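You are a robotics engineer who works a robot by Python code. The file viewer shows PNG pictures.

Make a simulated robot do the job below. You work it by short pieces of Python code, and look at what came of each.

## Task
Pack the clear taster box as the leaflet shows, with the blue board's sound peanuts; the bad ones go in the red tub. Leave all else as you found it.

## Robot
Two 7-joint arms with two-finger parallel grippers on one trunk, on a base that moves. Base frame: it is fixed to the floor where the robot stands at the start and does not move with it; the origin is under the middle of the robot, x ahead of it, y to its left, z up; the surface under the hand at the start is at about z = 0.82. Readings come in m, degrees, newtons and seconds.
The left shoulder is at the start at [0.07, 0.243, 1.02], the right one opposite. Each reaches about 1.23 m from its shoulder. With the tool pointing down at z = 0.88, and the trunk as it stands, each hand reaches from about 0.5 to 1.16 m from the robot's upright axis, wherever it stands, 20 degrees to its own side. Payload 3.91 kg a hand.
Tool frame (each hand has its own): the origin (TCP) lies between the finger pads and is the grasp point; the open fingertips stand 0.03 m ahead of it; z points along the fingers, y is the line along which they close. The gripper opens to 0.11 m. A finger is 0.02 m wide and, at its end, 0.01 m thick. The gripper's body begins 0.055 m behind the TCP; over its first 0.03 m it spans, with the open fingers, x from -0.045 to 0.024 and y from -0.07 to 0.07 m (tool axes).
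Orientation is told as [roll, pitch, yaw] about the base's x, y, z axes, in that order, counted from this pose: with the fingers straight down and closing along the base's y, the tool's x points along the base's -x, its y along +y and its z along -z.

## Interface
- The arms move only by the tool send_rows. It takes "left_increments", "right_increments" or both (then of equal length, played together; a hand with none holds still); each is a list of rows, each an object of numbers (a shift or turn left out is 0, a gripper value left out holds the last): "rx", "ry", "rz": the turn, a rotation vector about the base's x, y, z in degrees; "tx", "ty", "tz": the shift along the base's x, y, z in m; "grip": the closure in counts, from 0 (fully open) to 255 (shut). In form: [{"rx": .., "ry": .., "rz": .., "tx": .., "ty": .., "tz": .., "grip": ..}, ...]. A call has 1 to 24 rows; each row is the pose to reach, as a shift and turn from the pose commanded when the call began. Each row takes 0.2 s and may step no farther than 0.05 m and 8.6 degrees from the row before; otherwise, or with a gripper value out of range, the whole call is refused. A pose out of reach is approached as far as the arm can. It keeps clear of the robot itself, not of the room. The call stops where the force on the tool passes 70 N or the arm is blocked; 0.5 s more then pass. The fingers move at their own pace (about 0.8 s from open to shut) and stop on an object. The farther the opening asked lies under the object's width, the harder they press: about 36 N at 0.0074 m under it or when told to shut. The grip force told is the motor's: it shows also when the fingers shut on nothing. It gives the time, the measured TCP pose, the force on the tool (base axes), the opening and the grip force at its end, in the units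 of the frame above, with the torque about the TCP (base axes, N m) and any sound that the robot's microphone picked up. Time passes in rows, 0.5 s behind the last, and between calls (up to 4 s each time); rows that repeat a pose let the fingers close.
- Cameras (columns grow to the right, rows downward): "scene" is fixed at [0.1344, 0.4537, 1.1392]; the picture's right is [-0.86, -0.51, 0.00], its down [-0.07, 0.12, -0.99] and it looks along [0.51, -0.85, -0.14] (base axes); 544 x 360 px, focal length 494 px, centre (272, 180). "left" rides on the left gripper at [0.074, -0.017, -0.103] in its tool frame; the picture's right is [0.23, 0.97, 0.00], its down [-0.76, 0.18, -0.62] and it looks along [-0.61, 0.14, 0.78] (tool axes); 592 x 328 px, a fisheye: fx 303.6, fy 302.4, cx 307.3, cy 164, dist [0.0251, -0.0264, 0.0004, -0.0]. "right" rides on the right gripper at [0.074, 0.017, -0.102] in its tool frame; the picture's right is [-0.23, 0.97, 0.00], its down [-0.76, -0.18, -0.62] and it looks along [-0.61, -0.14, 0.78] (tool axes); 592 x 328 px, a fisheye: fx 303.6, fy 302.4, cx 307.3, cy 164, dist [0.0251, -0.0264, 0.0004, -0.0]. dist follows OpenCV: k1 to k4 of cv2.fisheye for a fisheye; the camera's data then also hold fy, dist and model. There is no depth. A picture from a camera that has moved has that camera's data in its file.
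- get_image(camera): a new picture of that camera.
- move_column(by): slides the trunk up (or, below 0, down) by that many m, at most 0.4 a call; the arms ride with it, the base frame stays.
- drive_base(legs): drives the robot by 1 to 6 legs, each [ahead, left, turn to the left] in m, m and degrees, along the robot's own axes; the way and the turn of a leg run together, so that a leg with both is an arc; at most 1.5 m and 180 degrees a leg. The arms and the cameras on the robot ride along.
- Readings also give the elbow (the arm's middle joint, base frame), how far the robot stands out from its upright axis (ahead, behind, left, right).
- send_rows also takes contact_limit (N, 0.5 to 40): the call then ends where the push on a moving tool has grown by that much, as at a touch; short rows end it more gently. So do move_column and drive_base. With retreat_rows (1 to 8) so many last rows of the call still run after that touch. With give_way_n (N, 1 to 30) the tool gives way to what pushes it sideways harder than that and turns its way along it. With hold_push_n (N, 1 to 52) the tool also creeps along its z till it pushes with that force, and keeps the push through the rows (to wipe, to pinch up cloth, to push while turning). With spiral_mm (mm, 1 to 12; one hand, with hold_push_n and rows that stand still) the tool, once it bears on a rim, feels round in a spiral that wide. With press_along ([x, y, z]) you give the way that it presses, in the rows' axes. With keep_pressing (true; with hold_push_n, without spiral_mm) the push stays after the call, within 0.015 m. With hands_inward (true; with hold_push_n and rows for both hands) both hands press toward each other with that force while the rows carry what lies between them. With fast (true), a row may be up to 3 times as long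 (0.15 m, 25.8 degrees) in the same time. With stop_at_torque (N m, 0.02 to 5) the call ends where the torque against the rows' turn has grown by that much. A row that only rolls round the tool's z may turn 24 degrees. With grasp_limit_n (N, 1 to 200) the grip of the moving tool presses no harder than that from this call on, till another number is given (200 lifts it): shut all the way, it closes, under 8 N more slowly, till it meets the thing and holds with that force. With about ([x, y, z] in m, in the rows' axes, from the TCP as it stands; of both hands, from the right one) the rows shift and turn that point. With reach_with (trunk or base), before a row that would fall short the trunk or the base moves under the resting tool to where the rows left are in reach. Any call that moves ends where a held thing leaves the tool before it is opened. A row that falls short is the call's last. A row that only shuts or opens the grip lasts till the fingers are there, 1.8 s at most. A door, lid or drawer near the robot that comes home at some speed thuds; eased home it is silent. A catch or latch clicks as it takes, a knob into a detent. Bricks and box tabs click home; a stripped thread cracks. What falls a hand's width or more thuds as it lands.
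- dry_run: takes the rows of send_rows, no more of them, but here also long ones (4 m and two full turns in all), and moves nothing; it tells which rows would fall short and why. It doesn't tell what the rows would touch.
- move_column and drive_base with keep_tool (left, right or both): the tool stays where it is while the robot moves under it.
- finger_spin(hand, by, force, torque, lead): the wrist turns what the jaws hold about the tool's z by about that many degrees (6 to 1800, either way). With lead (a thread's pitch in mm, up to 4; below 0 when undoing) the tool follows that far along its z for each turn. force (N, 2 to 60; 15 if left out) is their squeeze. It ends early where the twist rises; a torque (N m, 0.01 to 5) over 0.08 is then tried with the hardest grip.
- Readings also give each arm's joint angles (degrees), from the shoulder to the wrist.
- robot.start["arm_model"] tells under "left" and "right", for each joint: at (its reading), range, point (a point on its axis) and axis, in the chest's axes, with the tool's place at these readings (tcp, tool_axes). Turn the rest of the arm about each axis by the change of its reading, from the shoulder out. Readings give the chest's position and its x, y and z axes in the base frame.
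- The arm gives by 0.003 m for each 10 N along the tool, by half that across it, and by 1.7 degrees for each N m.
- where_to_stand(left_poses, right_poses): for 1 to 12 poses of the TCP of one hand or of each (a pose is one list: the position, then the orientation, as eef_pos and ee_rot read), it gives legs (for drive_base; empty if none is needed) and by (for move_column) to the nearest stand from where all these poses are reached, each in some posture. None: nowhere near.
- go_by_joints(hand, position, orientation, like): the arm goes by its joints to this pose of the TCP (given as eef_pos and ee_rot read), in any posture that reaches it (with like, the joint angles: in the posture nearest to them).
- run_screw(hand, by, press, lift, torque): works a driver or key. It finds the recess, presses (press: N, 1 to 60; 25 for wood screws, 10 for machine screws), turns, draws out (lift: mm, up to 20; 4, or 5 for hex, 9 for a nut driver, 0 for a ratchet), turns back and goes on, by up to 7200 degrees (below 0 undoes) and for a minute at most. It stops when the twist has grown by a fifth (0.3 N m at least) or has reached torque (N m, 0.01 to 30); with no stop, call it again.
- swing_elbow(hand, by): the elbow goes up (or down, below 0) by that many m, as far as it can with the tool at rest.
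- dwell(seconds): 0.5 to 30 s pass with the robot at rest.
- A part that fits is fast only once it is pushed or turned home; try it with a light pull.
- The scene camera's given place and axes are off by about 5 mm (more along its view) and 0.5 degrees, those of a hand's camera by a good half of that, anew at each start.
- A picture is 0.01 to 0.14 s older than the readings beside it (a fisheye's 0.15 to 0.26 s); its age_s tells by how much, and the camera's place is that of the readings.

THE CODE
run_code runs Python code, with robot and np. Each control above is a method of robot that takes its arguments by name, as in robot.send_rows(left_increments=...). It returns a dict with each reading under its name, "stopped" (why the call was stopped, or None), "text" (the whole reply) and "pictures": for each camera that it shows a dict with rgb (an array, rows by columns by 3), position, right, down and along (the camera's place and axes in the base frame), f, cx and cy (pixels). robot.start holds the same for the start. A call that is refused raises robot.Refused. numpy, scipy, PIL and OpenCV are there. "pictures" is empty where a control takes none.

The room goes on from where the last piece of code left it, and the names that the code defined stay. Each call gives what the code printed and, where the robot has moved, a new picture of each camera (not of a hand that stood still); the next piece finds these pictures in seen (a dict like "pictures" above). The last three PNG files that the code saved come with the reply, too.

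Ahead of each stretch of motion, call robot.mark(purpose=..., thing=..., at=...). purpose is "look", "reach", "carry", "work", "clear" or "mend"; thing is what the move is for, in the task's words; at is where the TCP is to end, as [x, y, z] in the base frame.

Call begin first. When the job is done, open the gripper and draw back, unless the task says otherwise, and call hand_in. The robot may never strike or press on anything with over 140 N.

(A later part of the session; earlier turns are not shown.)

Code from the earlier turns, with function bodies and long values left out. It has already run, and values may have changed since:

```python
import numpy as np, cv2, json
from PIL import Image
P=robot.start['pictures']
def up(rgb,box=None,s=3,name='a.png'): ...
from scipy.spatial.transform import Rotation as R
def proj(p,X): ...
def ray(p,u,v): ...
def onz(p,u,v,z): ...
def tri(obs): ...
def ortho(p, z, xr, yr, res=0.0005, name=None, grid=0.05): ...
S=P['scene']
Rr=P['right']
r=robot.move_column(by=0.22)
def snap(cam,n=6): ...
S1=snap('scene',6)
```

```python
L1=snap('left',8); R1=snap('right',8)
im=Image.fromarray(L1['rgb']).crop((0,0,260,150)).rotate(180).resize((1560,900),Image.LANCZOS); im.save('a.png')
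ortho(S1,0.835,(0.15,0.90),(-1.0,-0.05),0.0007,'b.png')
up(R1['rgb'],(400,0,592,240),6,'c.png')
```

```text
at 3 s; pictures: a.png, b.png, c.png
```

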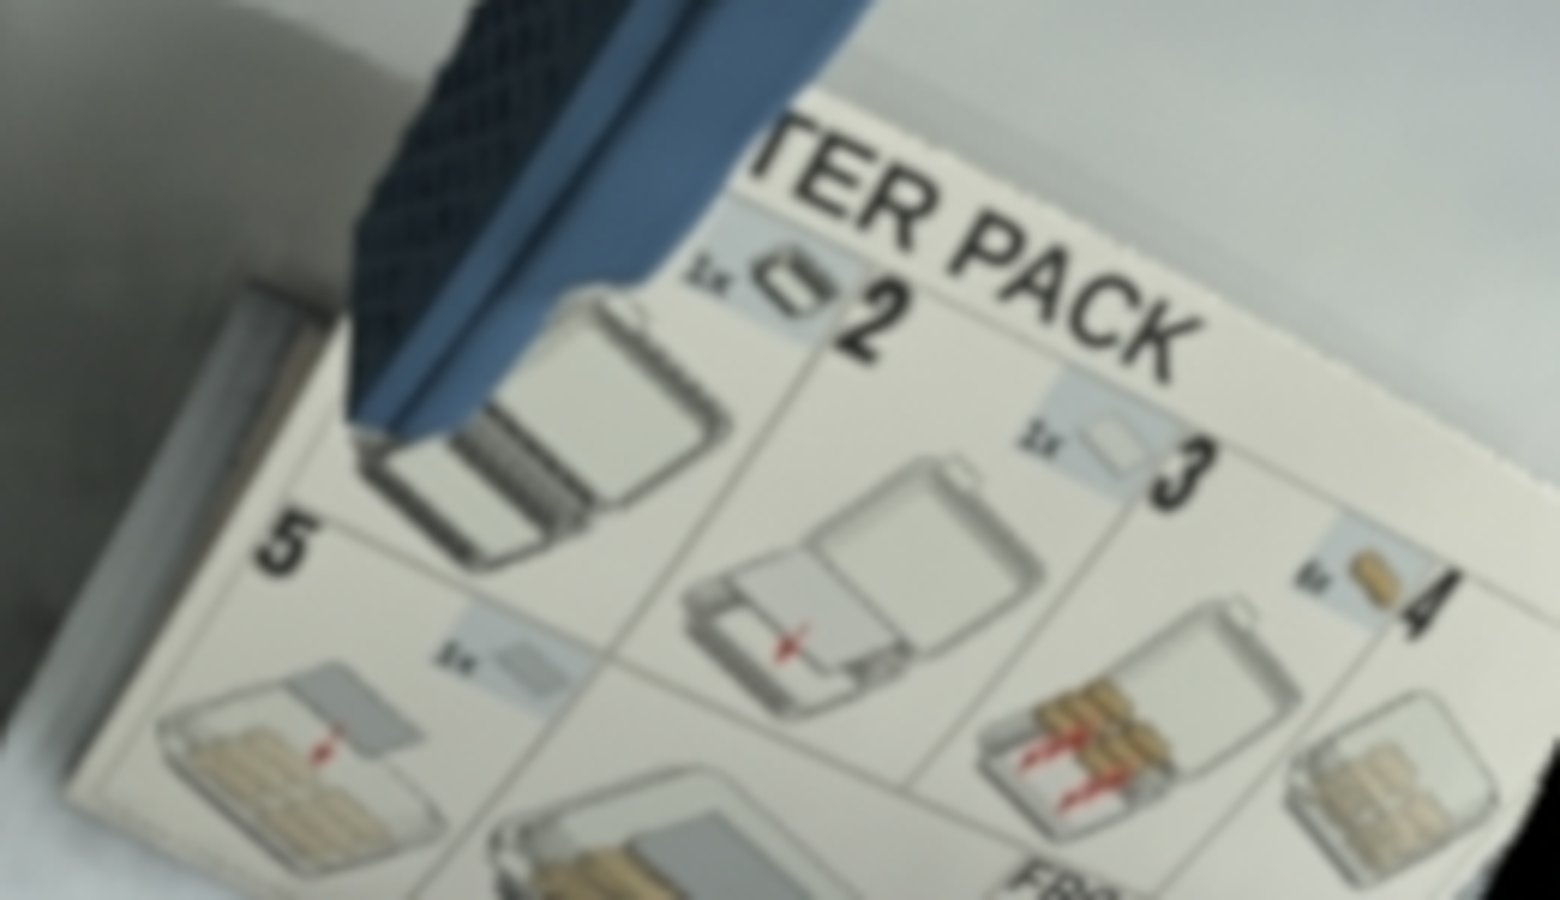

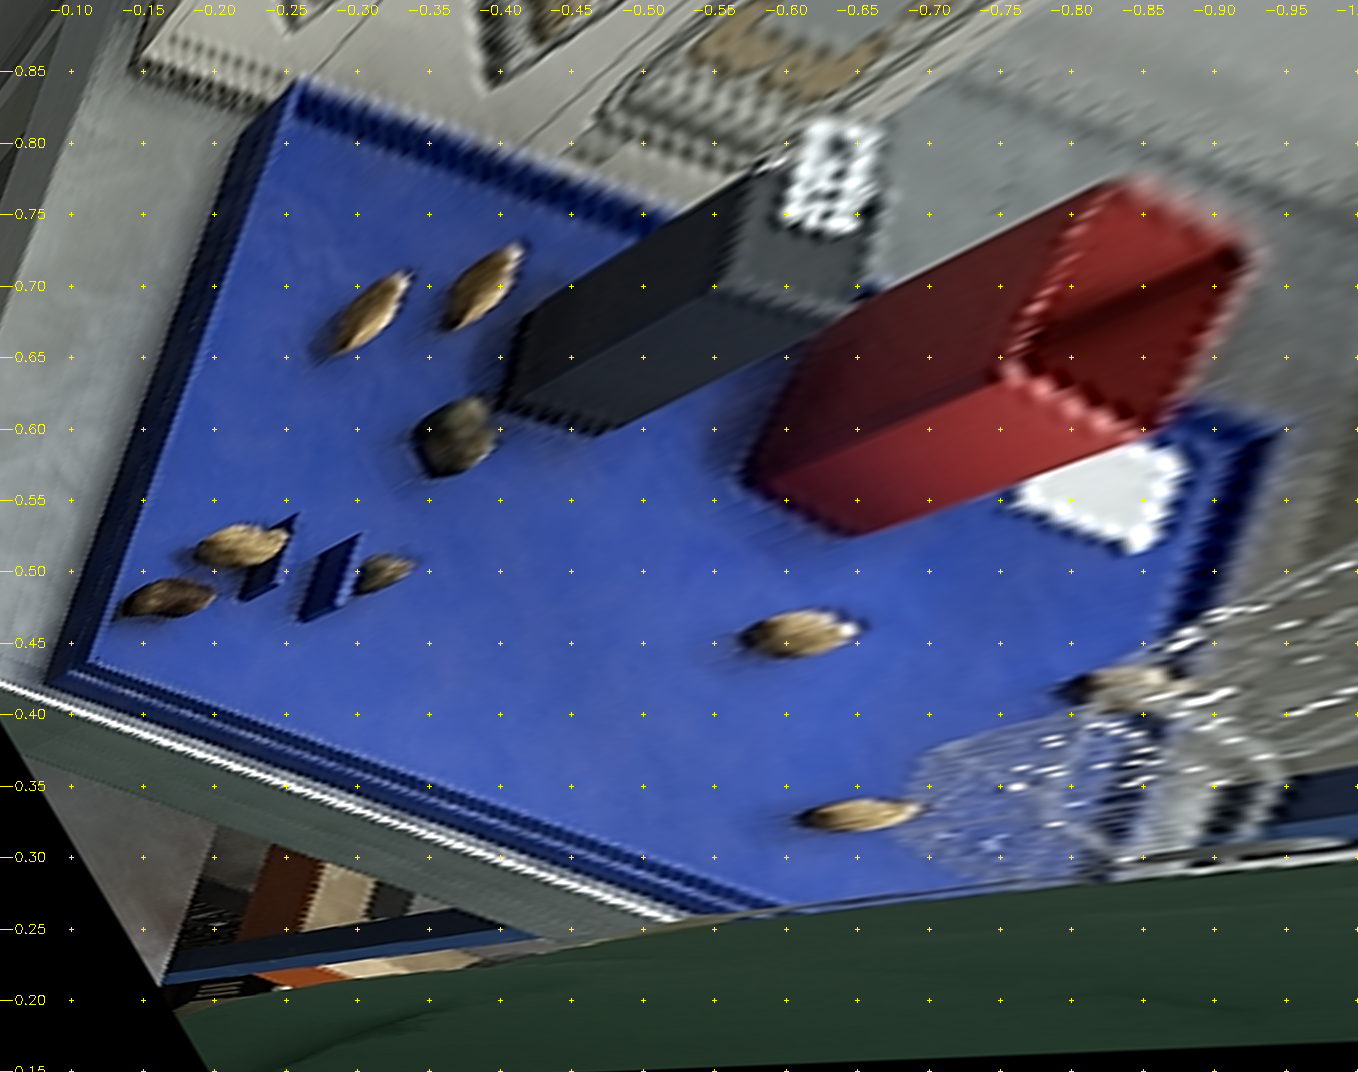

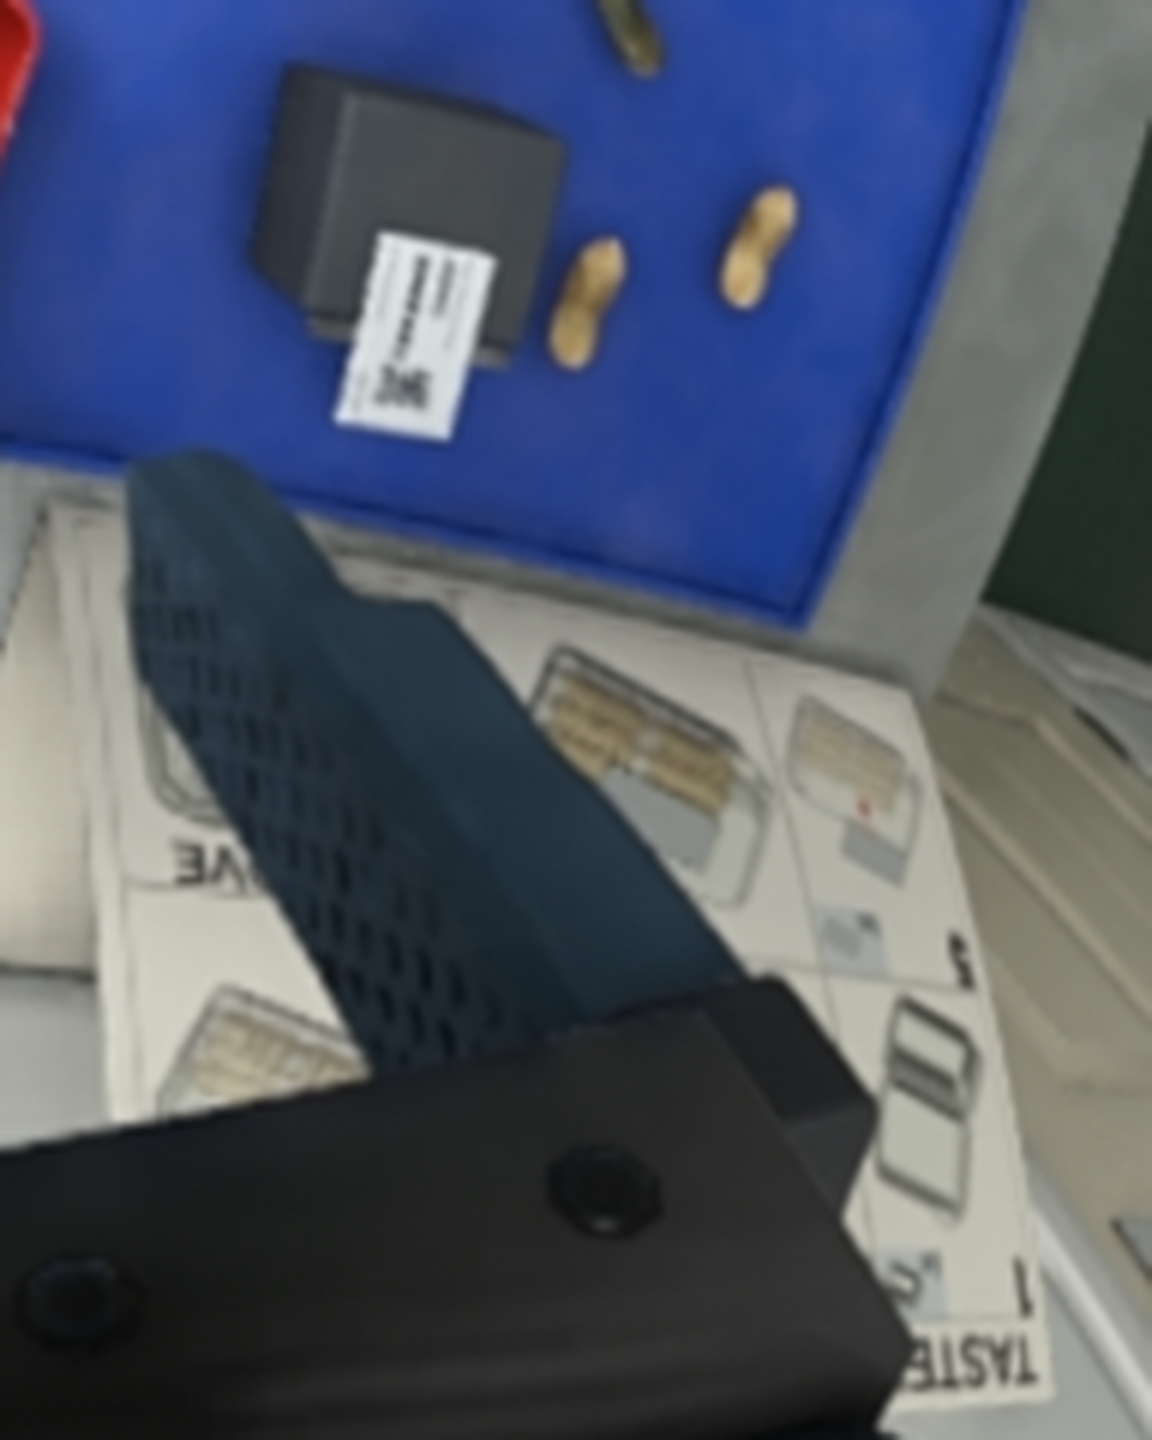

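```python
from scipy.spatial.transform import Slerp
R0=R.from_matrix(np.diag([-1.,1,-1]))
def ori(roll=0,pitch=0,yaw=0): return R.from_euler('xyz',[roll,pitch,yaw],degrees=True)*R0
def rpy(Rt): return (Rt*R0.inv()).as_euler('xyz',degrees=True)
ST={'r':r}
CMD={}
def meas(h,r=None):
    r=r or ST['r']; return np.array(r[h+'_eef_pos'],float), ori(*r[h+'_ee_rot'])
for h in ('left','right'): CMD[h]=meas(h)
GR={'left':0,'right':0}
def g_of(gap): return float(np.clip(255*(1-gap/0.11),0,255))
def mkrows(h,poses):
    p0,Q0=CMD[h]; rows=[]
    for p,Q,g in poses:
        d=np.asarray(p)-p0; rv=(Q*Q0.inv()).as_rotvec(degrees=True)
        row=dict(tx=float(d[0]),ty=float(d[1]),tz=float(d[2]),rx=float(rv[0]),ry=float(rv[1]),rz=float(rv[2]))
        if g is not None: row['grip']=float(g)
        rows.append(row)
    return rows
def path(h,wps,step=0.04,ang=7.5,smooth=True,start=None,ease=True):
    """wps: list of (pos,Q,grip or None); rounded corners, eased ends"""
    p0,Q0=start or CMD[h]
    Ps=[p0]+[np.asarray(w[0],float) for w in wps]; Qs=[Q0]+[w[1] for w in wps]
    Gs=[GR[h]]
    for w in wps: Gs.append(w[2] if len(w)>2 and w[2] is not None else Gs[-1])
    c=[0]
    for i in range(1,len(Ps)):
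        c.append(c[-1]+max(np.linalg.norm(Ps[i]-Ps[i-1])/step,np.degrees((Qs[i]*Qs[i-1].inv()).magnitude())/ang,1e-3))
    c=np.array(c); T=c[-1]; Ps=np.array(Ps); sl=Slerp(c,R.concatenate(Qs))
    n=int(np.ceil(T+(1.0 if ease and T>1.5 else 0)-1e-6)); n=max(n,1)
    w=np.ones(n)
    if ease and n>2: w[0]=0.55; w[-1]=0.45
    s=np.cumsum(w)/w.sum()*T
    out=[]
    for k,t in enumerate(s):
        t=min(t,T)
        if smooth and k<n-1:
            hw=min(0.6,t,T-t); ts=np.linspace(t-hw,t+hw,7)
        else: ts=np.array([t])
        p=np.array([np.interp(ts,c,Ps[:,j]).mean() for j in range(3)])
        out.append((p,sl(t),float(np.interp(t,c,Gs))))
    return out
def brief(r,hs=('right',)):
    print('t',r['clock'],'stopped',r['stopped'])
    for h in hs:
        print(h,r[h+'_eef_pos'],r[h+'_ee_rot'],'F',r[h+'_ft_force'],'gap',r[h+'_finger_gap'],'gf',r[h+'_finger_force'],'J',r[h+'_joint angles'],'elb',r[h+'_elbow'])
    std=('clock','left_','right_','trunk','robot x','stands','chest')
    for l in r['text'].split('\n'):
        if not l.startswith(std): print('  >',l)
def play(h,poses,quiet=False,**kw):
    for i in range(0,len(poses),24):
        ch=poses[i:i+24]
        r=robot.send_rows(**{h+'_increments':mkrows(h,ch)},**kw); ST['r']=r
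        for _,_,g in ch:
            if g is not None: GR[h]=g
        if r['stopped']:
            CMD[h]=meas(h); brief(r,(h,)); return r
        CMD[h]=(np.asarray(ch[-1][0],float),ch[-1][1])
    if not quiet: brief(r,(h,)); print('  err mm',((meas(h)[0]-CMD[h][0])*1000).round(1))
    return r
def dry(h,poses):
    d=robot.dry_run(**{h+'_increments':mkrows(h,poses[:24])}); print(d['text']); return d
TH=-19.0
def B(a,l,z):
    c,s=np.cos(np.radians(TH)),np.sin(np.radians(TH)); return np.array([a*c-l*s,a*s+l*c,z])
def toB(X):
    c,s=np.cos(np.radians(TH)),np.sin(np.radians(TH)); X=np.asarray(X); return np.array([X[0]*c+X[1]*s,-X[0]*s+X[1]*c,X[2]])
pp=path('right',[(B(0.48,-0.52,1.07),ori(0,0,-19),0)])
print(len(pp)); dry('right',pp)
```

```text
10
every row is in reach
at 3 s; pictures: scene
```

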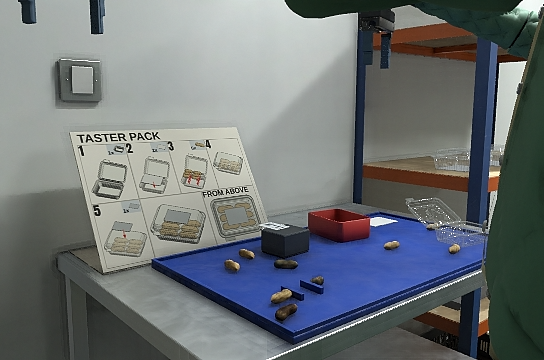

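```python
robot.mark(purpose="look", thing="clear taster box and pad", at=pp[-1][0].tolist())
r=play('right',pp)
R2=snap('right',8)
ortho(R2,0.832,(0.15,0.85),(-1.0,-0.1),0.0006,'a.png')
up(R2['rgb'],(60,0,420,220),4.5,'b.png')
```

```text
t 6.4 stopped None
right [0.2806, -0.6452, 1.0731] [-0.2, -0.4, -18.7] F [-0.3, -0.2, -0.3] gap 0.1101 gf 0.0 J [-56.7, 51.7, 77.3, 137.8, 85.9, -113.7, 29.5] elb [-0.182, -0.6875, 1.0632]
  > right joints allow a turn about the tool's z of: [140.0, -200.0]
  err mm [-4.   2.7  3.1]
at 6 s; pictures: scene, right, a.png, b.png
```

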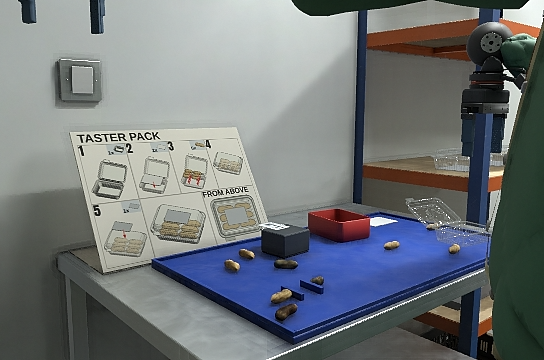

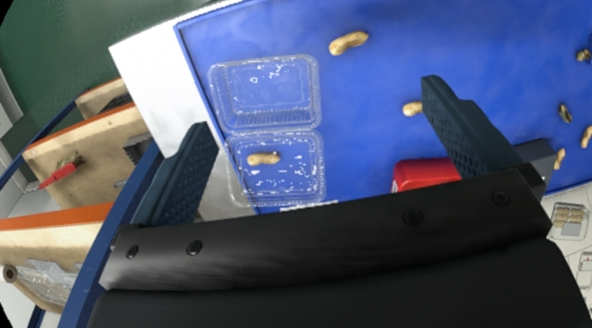

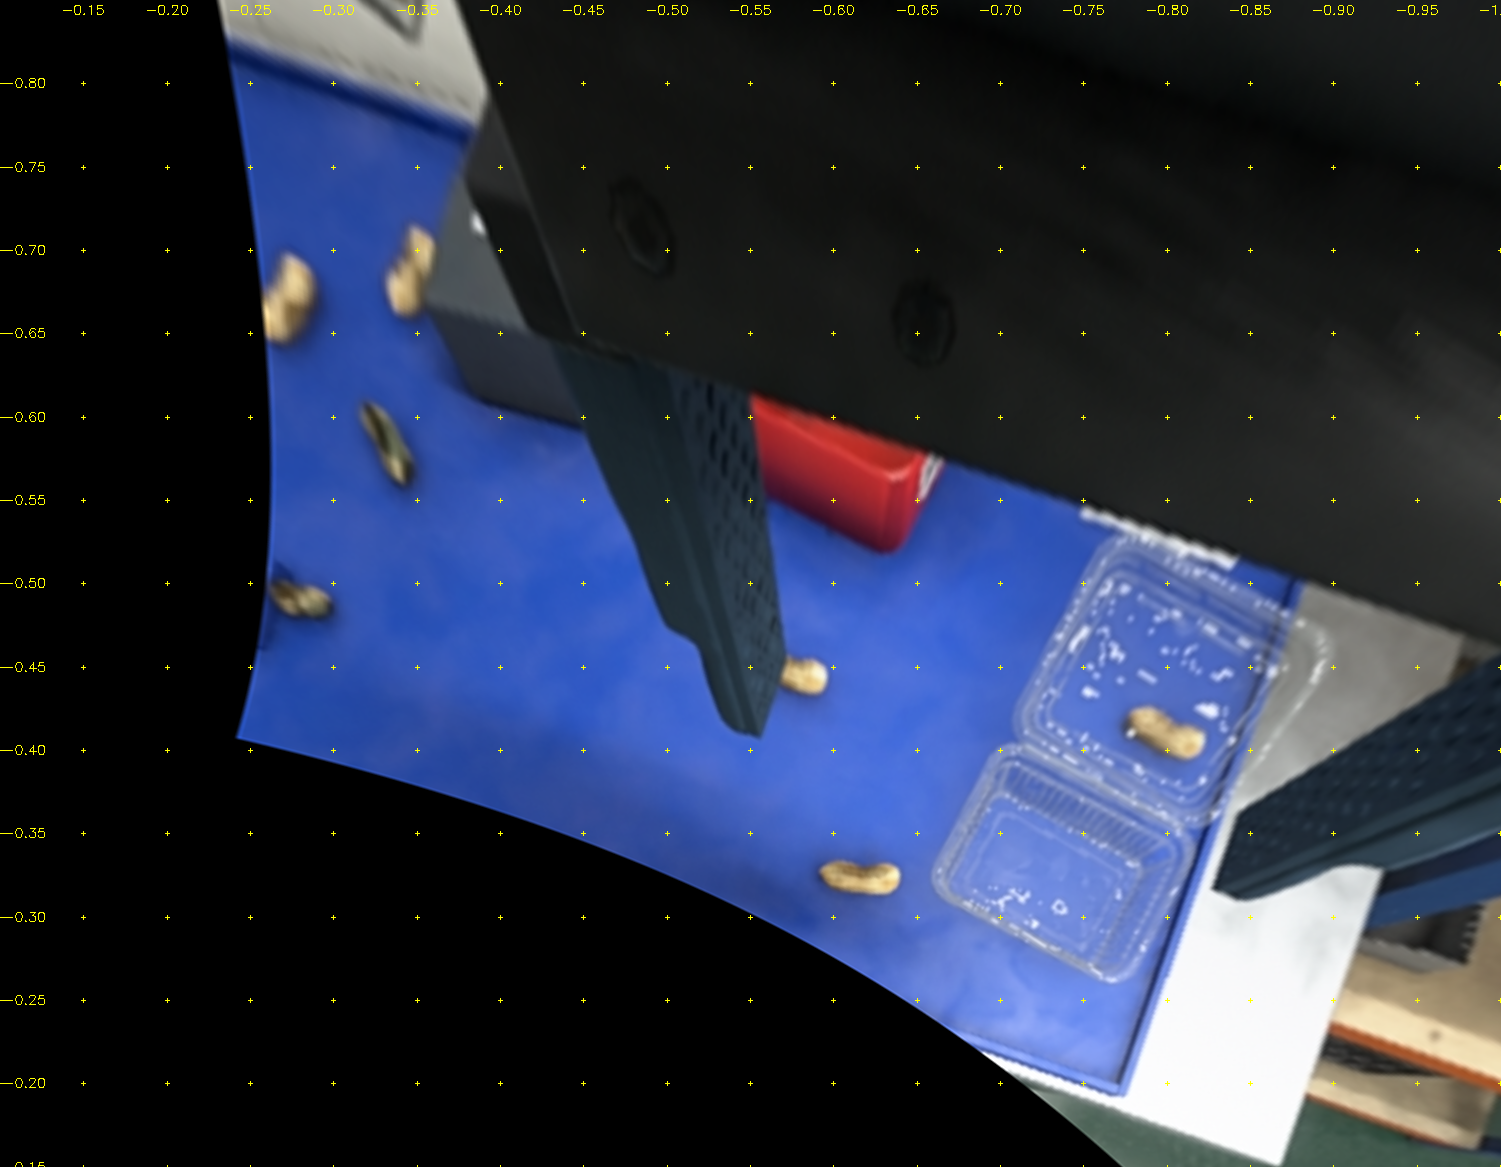

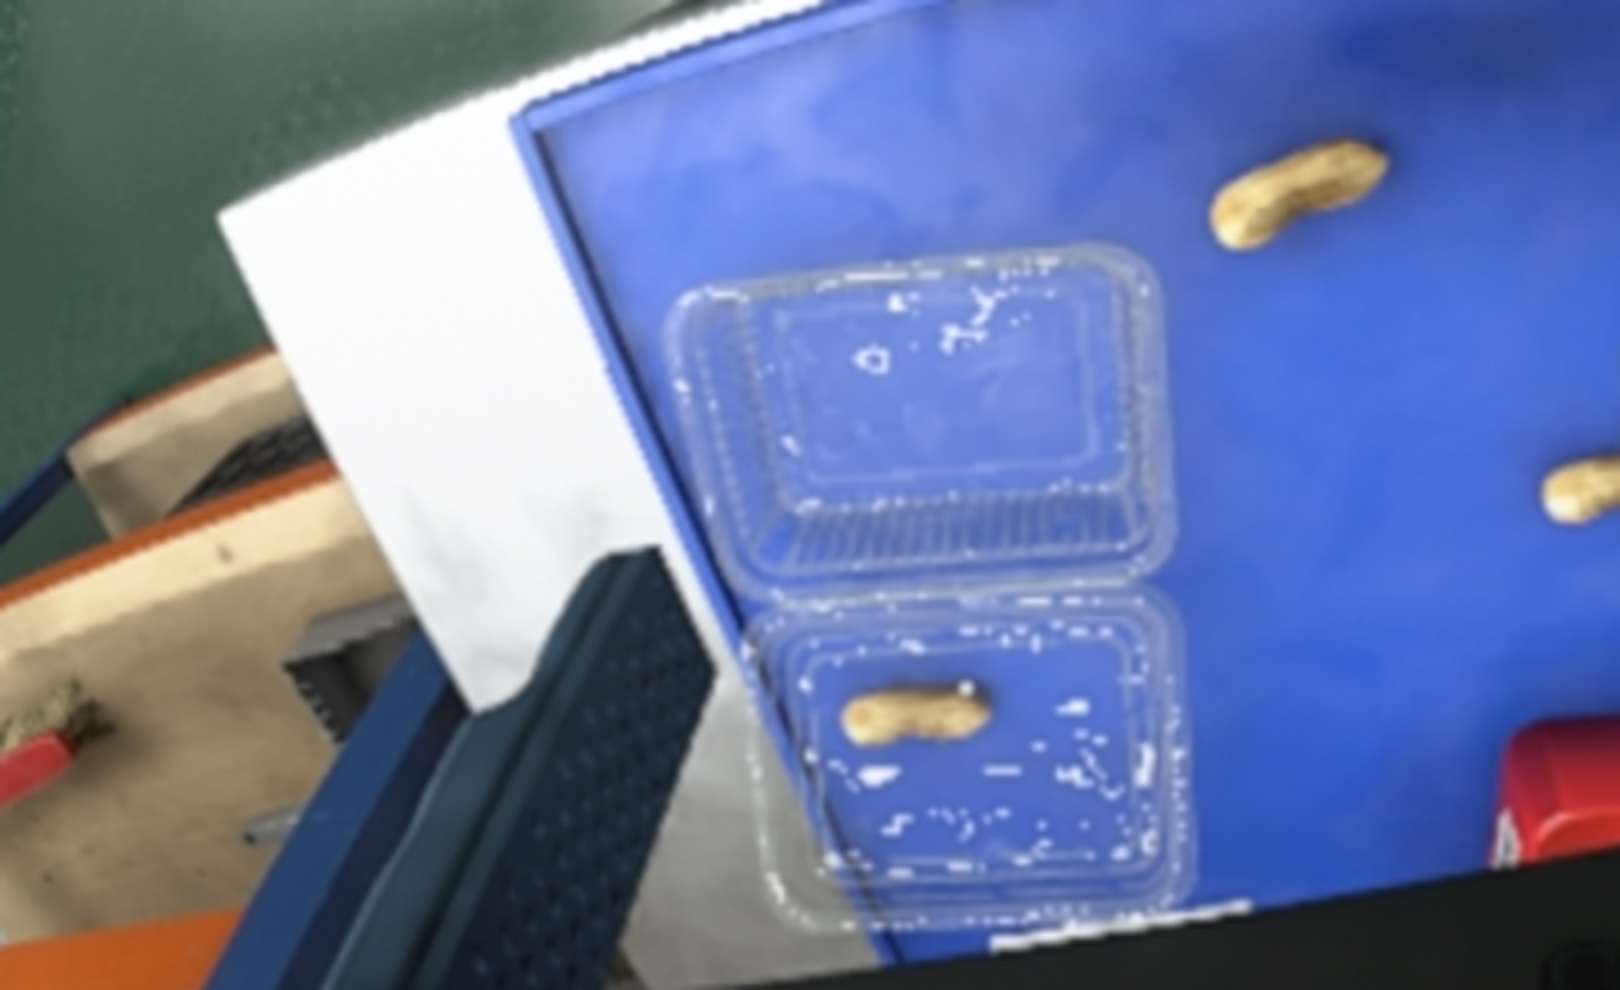

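```python
def crop(p,box,s,name=None,marks=None,tick=10,polys=None,gain=None):
    x0,y0,x1,y1=box
    rgb=p['rgb']
    M=np.array([[s,0,-x0*s],[0,s,-y0*s]],float)
    im=cv2.warpAffine(rgb,M,(int((x1-x0)*s),int((y1-y0)*s)),flags=cv2.INTER_CUBIC)
    if gain: im=np.clip(255*(im/255.)**gain,0,255).astype(np.uint8)
    for u in range(int(np.ceil(x0/tick)*tick),x1,tick):
        c=int((u-x0)*s); cv2.line(im,(c,0),(c,8),(255,255,0),1); cv2.putText(im,str(u),(c-12,20),0,0.4,(255,255,0),1)
    for v in range(int(np.ceil(y0/tick)*tick),y1,tick):
        c=int((v-y0)*s); cv2.line(im,(0,c),(8,c),(255,255,0),1); cv2.putText(im,str(v),(10,c+4),0,0.4,(255,255,0),1)
    for X in (marks if marks is not None else []):
        u,v=proj(p,X); cv2.drawMarker(im,(int((u-x0)*s),int((v-y0)*s)),(255,0,255),cv2.MARKER_CROSS,10,1)
    for Xs in (polys or []):
        Xs=np.asarray(Xs); D=np.concatenate([np.linspace(Xs[i],Xs[i+1],8) for i in range(len(Xs)-1)])
        uv=(proj(p,D)-[x0,y0])*s; cv2.polylines(im,[(uv*16).astype(np.int32)],False,(255,60,60),1,cv2.LINE_AA,4)
    if name: Image.fromarray(im).save(name)
    return im
print(R2['position'],R2['along'])
Rs=P['right']
def quad(p,box,thr=200):
    x0,y0,x1,y1=box; s=8
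    im=cv2.warpAffine(p['rgb'],np.array([[s,0,-x0*s],[0,s,-y0*s]],float),((x1-x0)*s,(y1-y0)*s),flags=cv2.INTER_LINEAR)
    m=(im[...,0]>thr).astype(np.uint8); cs,_=cv2.findContours(m,0,1); c=max(cs,key=cv2.contourArea)[:,0,:]/s+[x0,y0]
    return c
for z in (0.826,0.830,0.834,0.838):
    out=[]
    for p,box in ((Rs,(175,30,280,110)),(R1,(220,0,295,55))):
        c=quad(p,box,150); X=np.array([onz(p,u,v,z) for u,v in c[::3]])
        rc=cv2.minAreaRect((X[:,:2]*1000).astype(np.float32)); out.append((np.round(rc[0],1),np.round(rc[1],1),round(rc[2],1)))
    print(z,out)
crop(S1,(395,190,495,260),14,'a.png',tick=5)
crop(R2,(195,45,345,215),7,'b.png')
crop(S,(395,190,535,260),10,'c.png',tick=5)
```

```text
[ 0.2179 -0.6036  1.1738] [ 0.5342 -0.3323 -0.7773]
0.826 [(array([ 557.8, -807.7]), array([98. , 67.8]), 69.9), (array([ 557.1, -806.1]), array([98. , 67.8]), 69.8)]
0.83 [(array([ 556.6, -806.3]), array([96.8, 66.9]), 69.9), (array([ 556.4, -805.2]), array([97.3, 67.3]), 69.8)]
0.834 [(array([ 555.4, -804.8]), array([95.6, 66.1]), 69.9), (array([ 555.7, -804.4]), array([96.5, 66.8]), 69.8)]
0.838 [(array([ 554.3, -803.3]), array([94.3, 65.2]), 69.9), (array([ 555. , -803.5]), array([95.8, 66.3]), 69.8)]
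at 6 s; pictures: a.png, b.png, c.png
```

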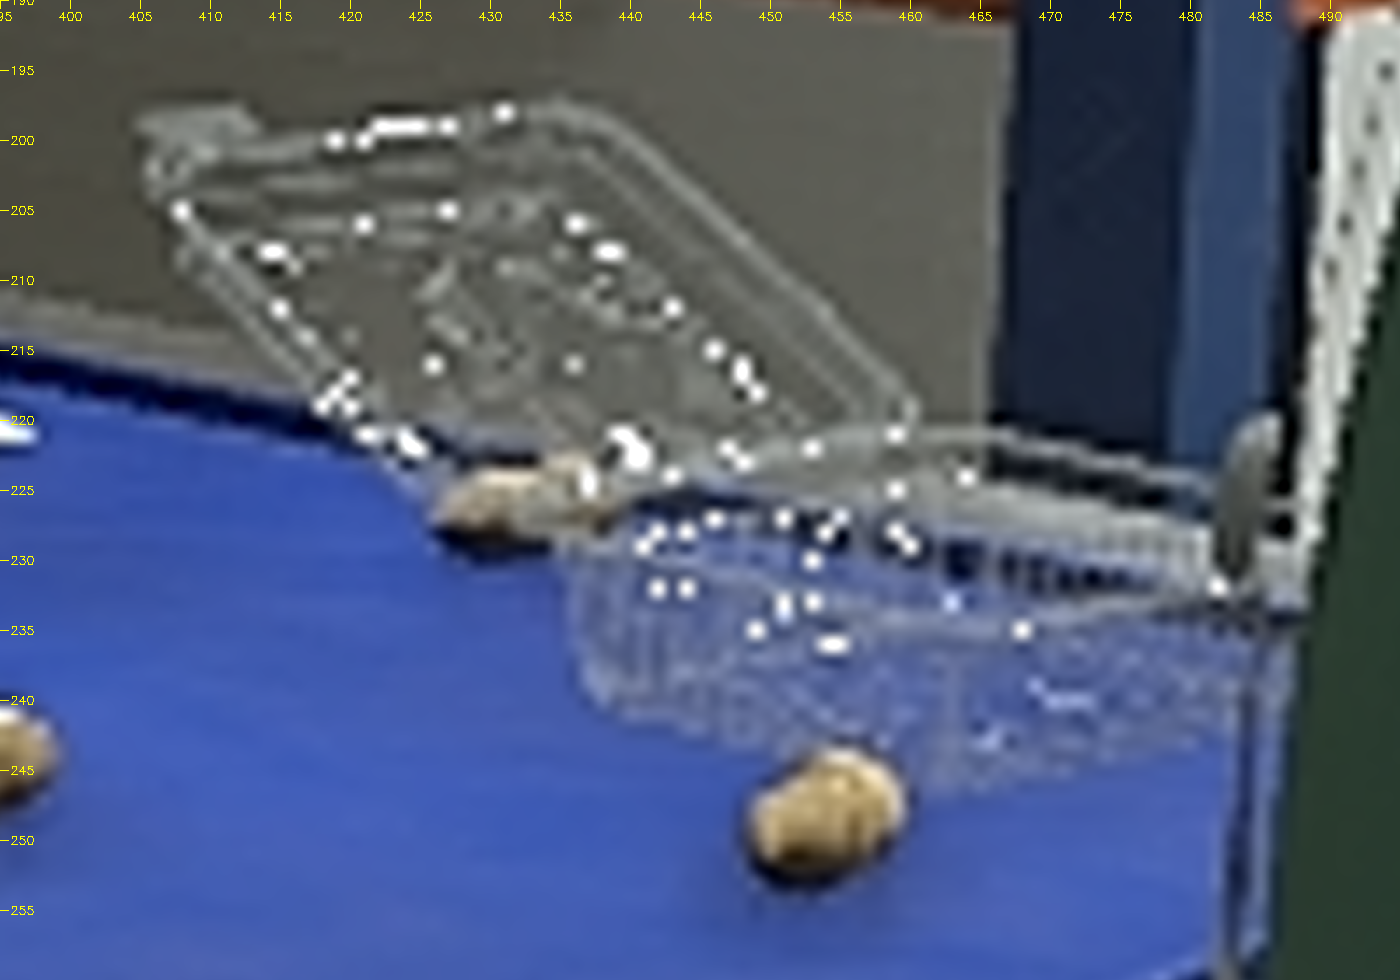

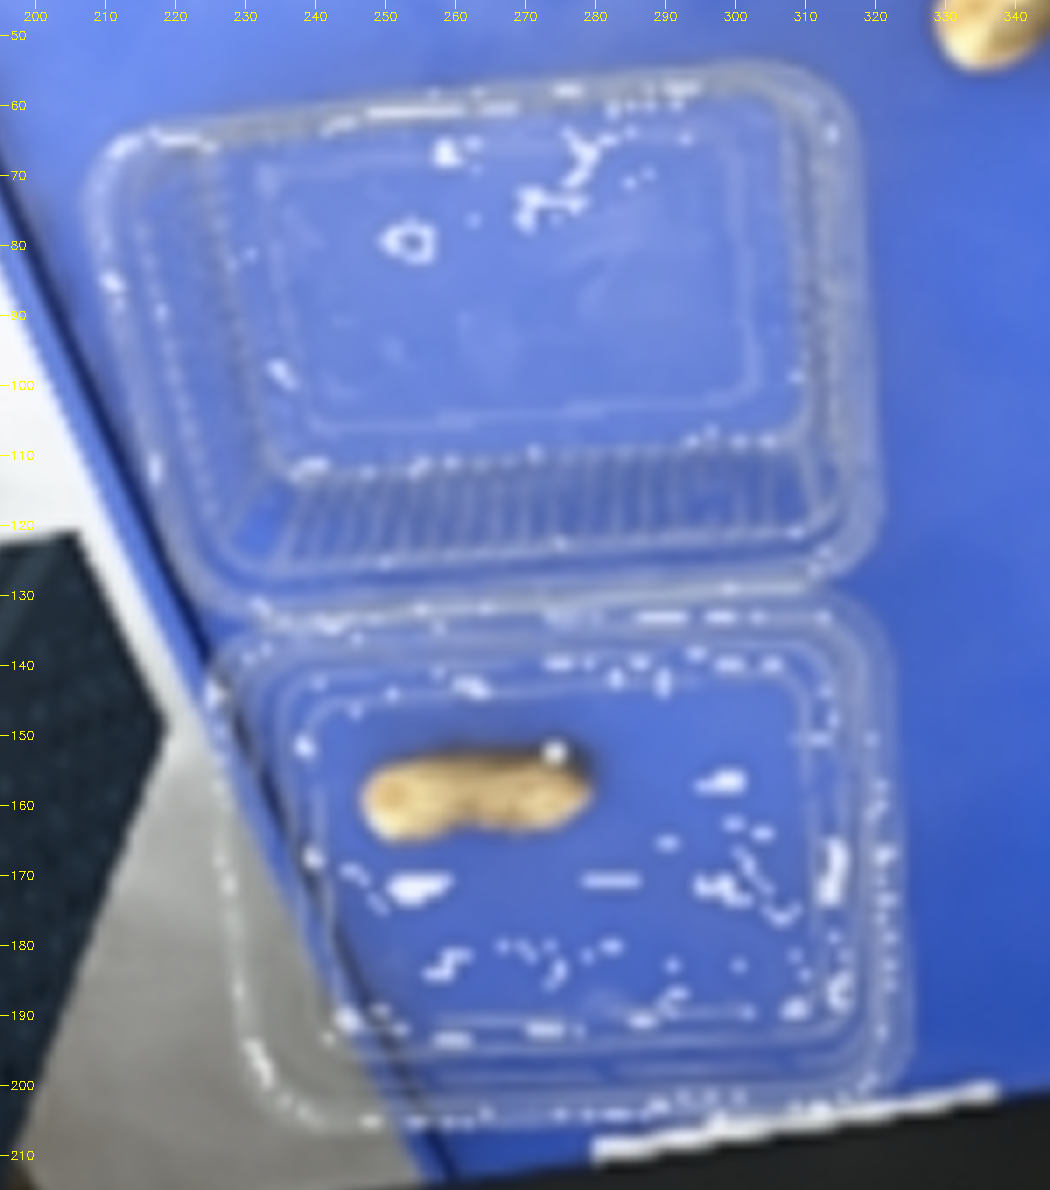

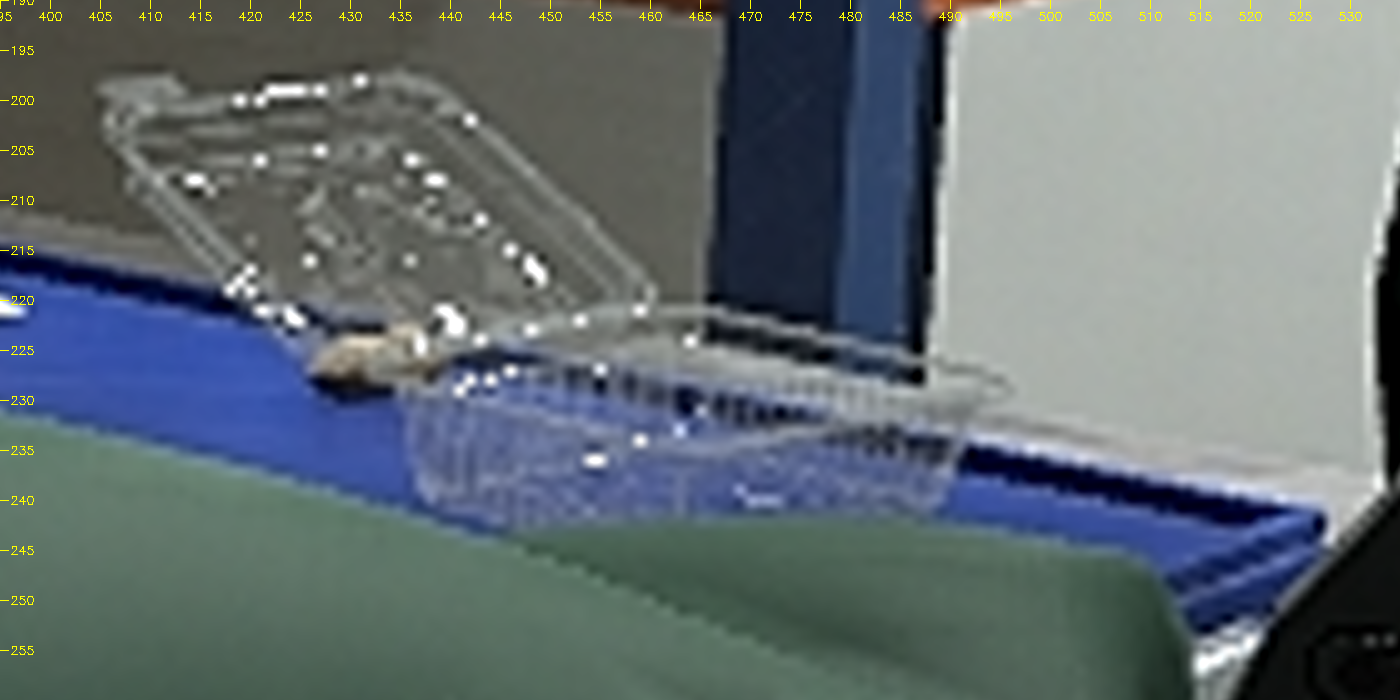

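```python
CM={'right':(np.array([0.074,0.017,-0.102]),)}
pt,Qt=meas('right',robot.start)
print(Qt.inv().apply(Rs['position']-pt),Qt.inv().apply(Rs['right']),Qt.inv().apply(Rs['down']),Qt.inv().apply(Rs['along']))
tips=[pt+Qt.apply([x,y,0.03]) for x in (-.01,.01) for y in (-.055,.055,-.065,.065)]
a=crop(Rs,(165,105,235,175),10,marks=tips,gain=0.6,tick=5); b=crop(Rs,(405,60,475,130),10,marks=tips,gain=0.6,tick=5)
Image.fromarray(np.hstack([a,b])).save('a.png')
crop(Rs,(170,25,290,125),11,'b.png',tick=5)
crop(Rs,(490,10,592,160),9,'c.png',tick=5,gain=0.7)
```

```text
[ 0.07234066  0.01734822 -0.1028739 ] [-2.23098386e-01  9.74784699e-01 -3.89380534e-04] [-0.76222784 -0.1747366  -0.62333129] [-0.60775416 -0.13888416  0.78194046]
at 6 s; pictures: a.png, b.png, c.png
```

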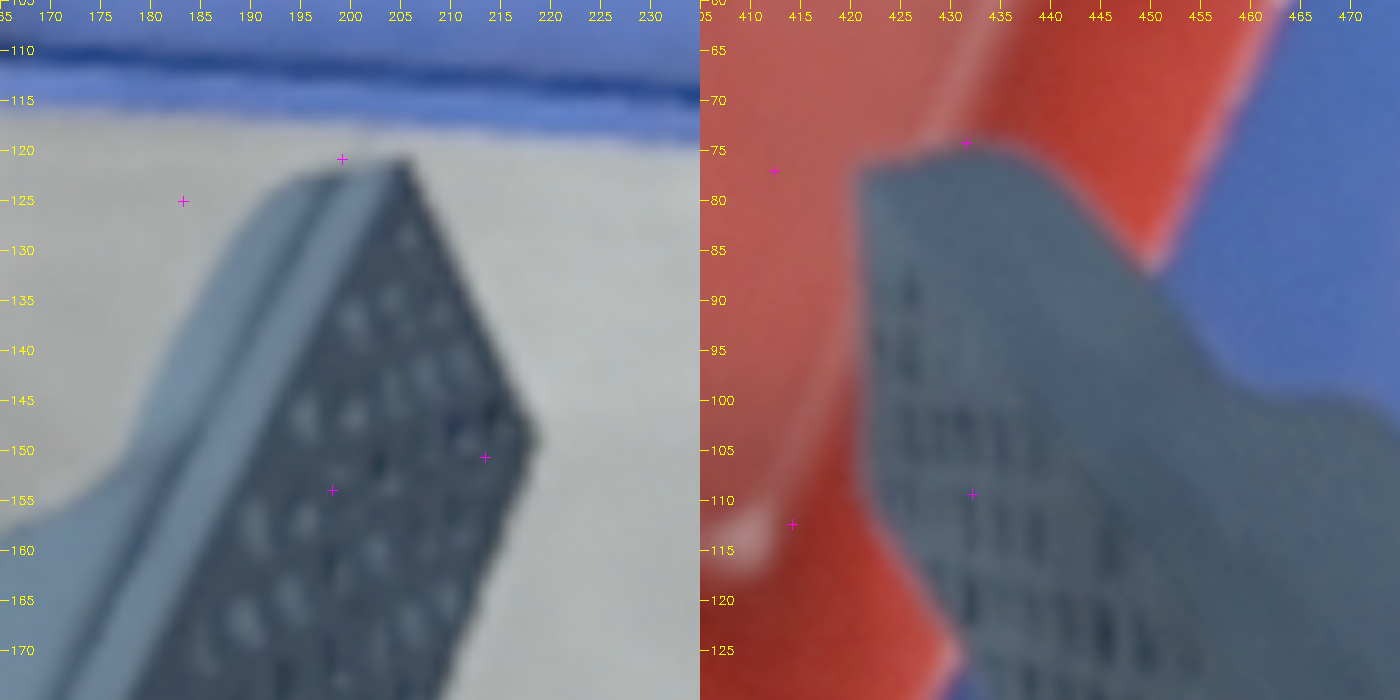

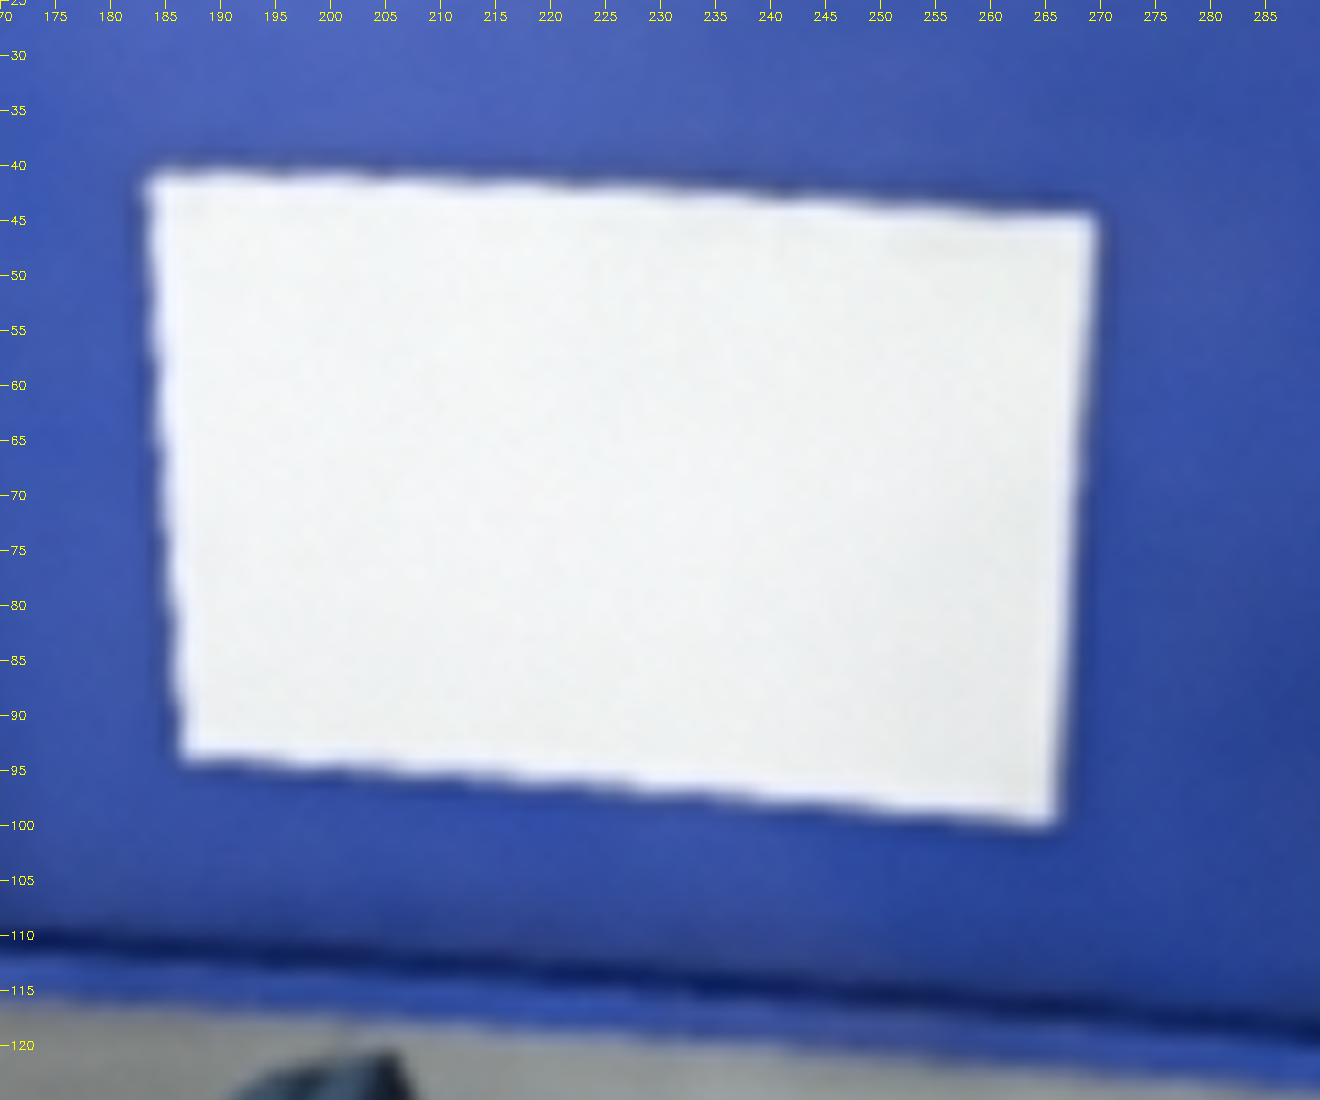

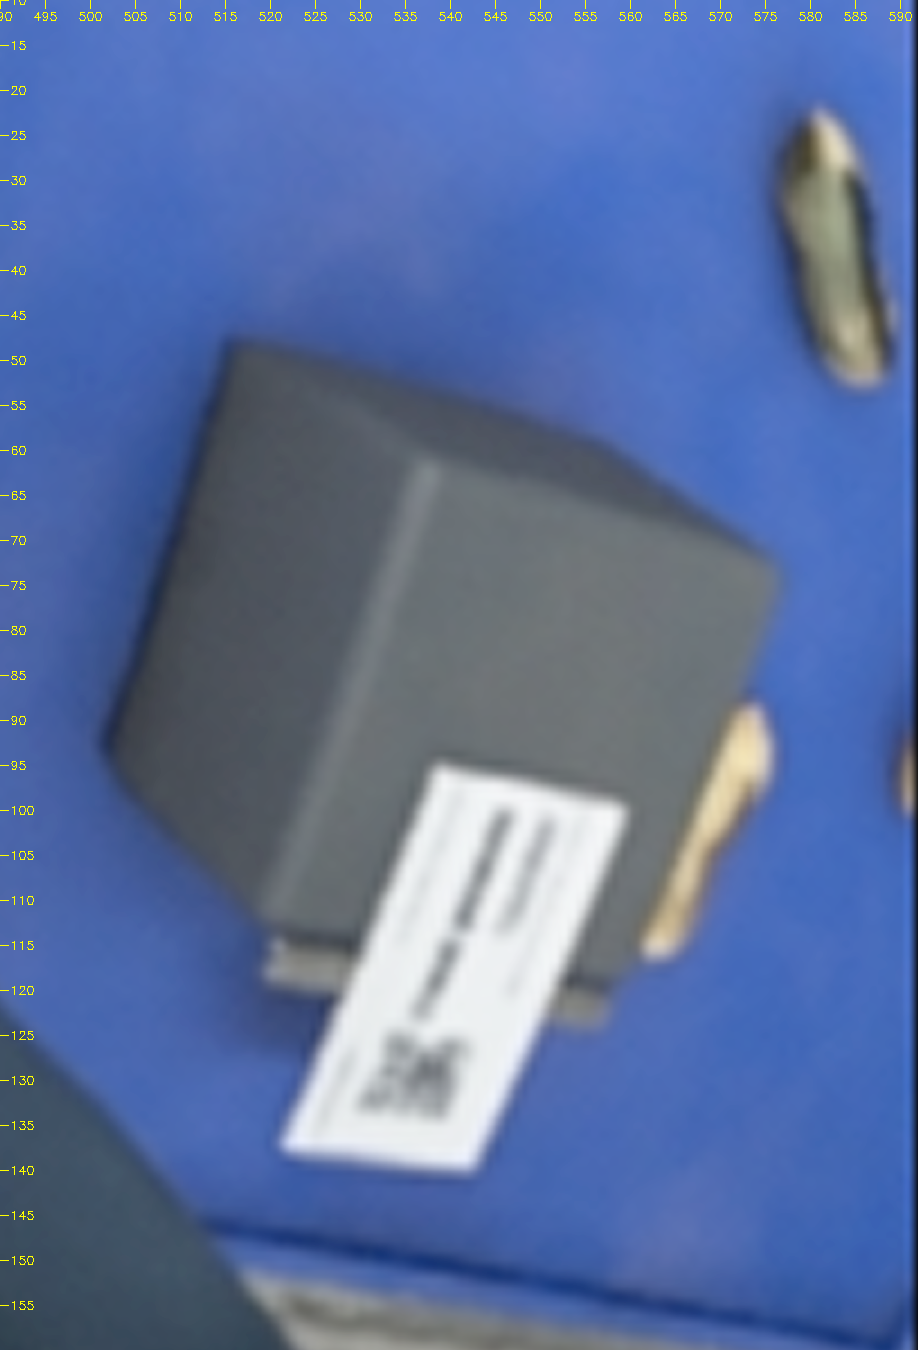

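```python
crop(R1,(195,0,300,70),12,'a.png',tick=5)
crop(R1,(435,0,560,115),10,'b.png',tick=5,gain=0.7)
a=crop(S1,(250,205,400,275),9,tick=5,gain=0.8); b=crop(S1,(145,240,345,350),6.75,tick=10,gain=0.8)
Image.fromarray(np.vstack([a,b])).save('c.png')
```

```text
at 6 s; pictures: a.png, b.png, c.png
```

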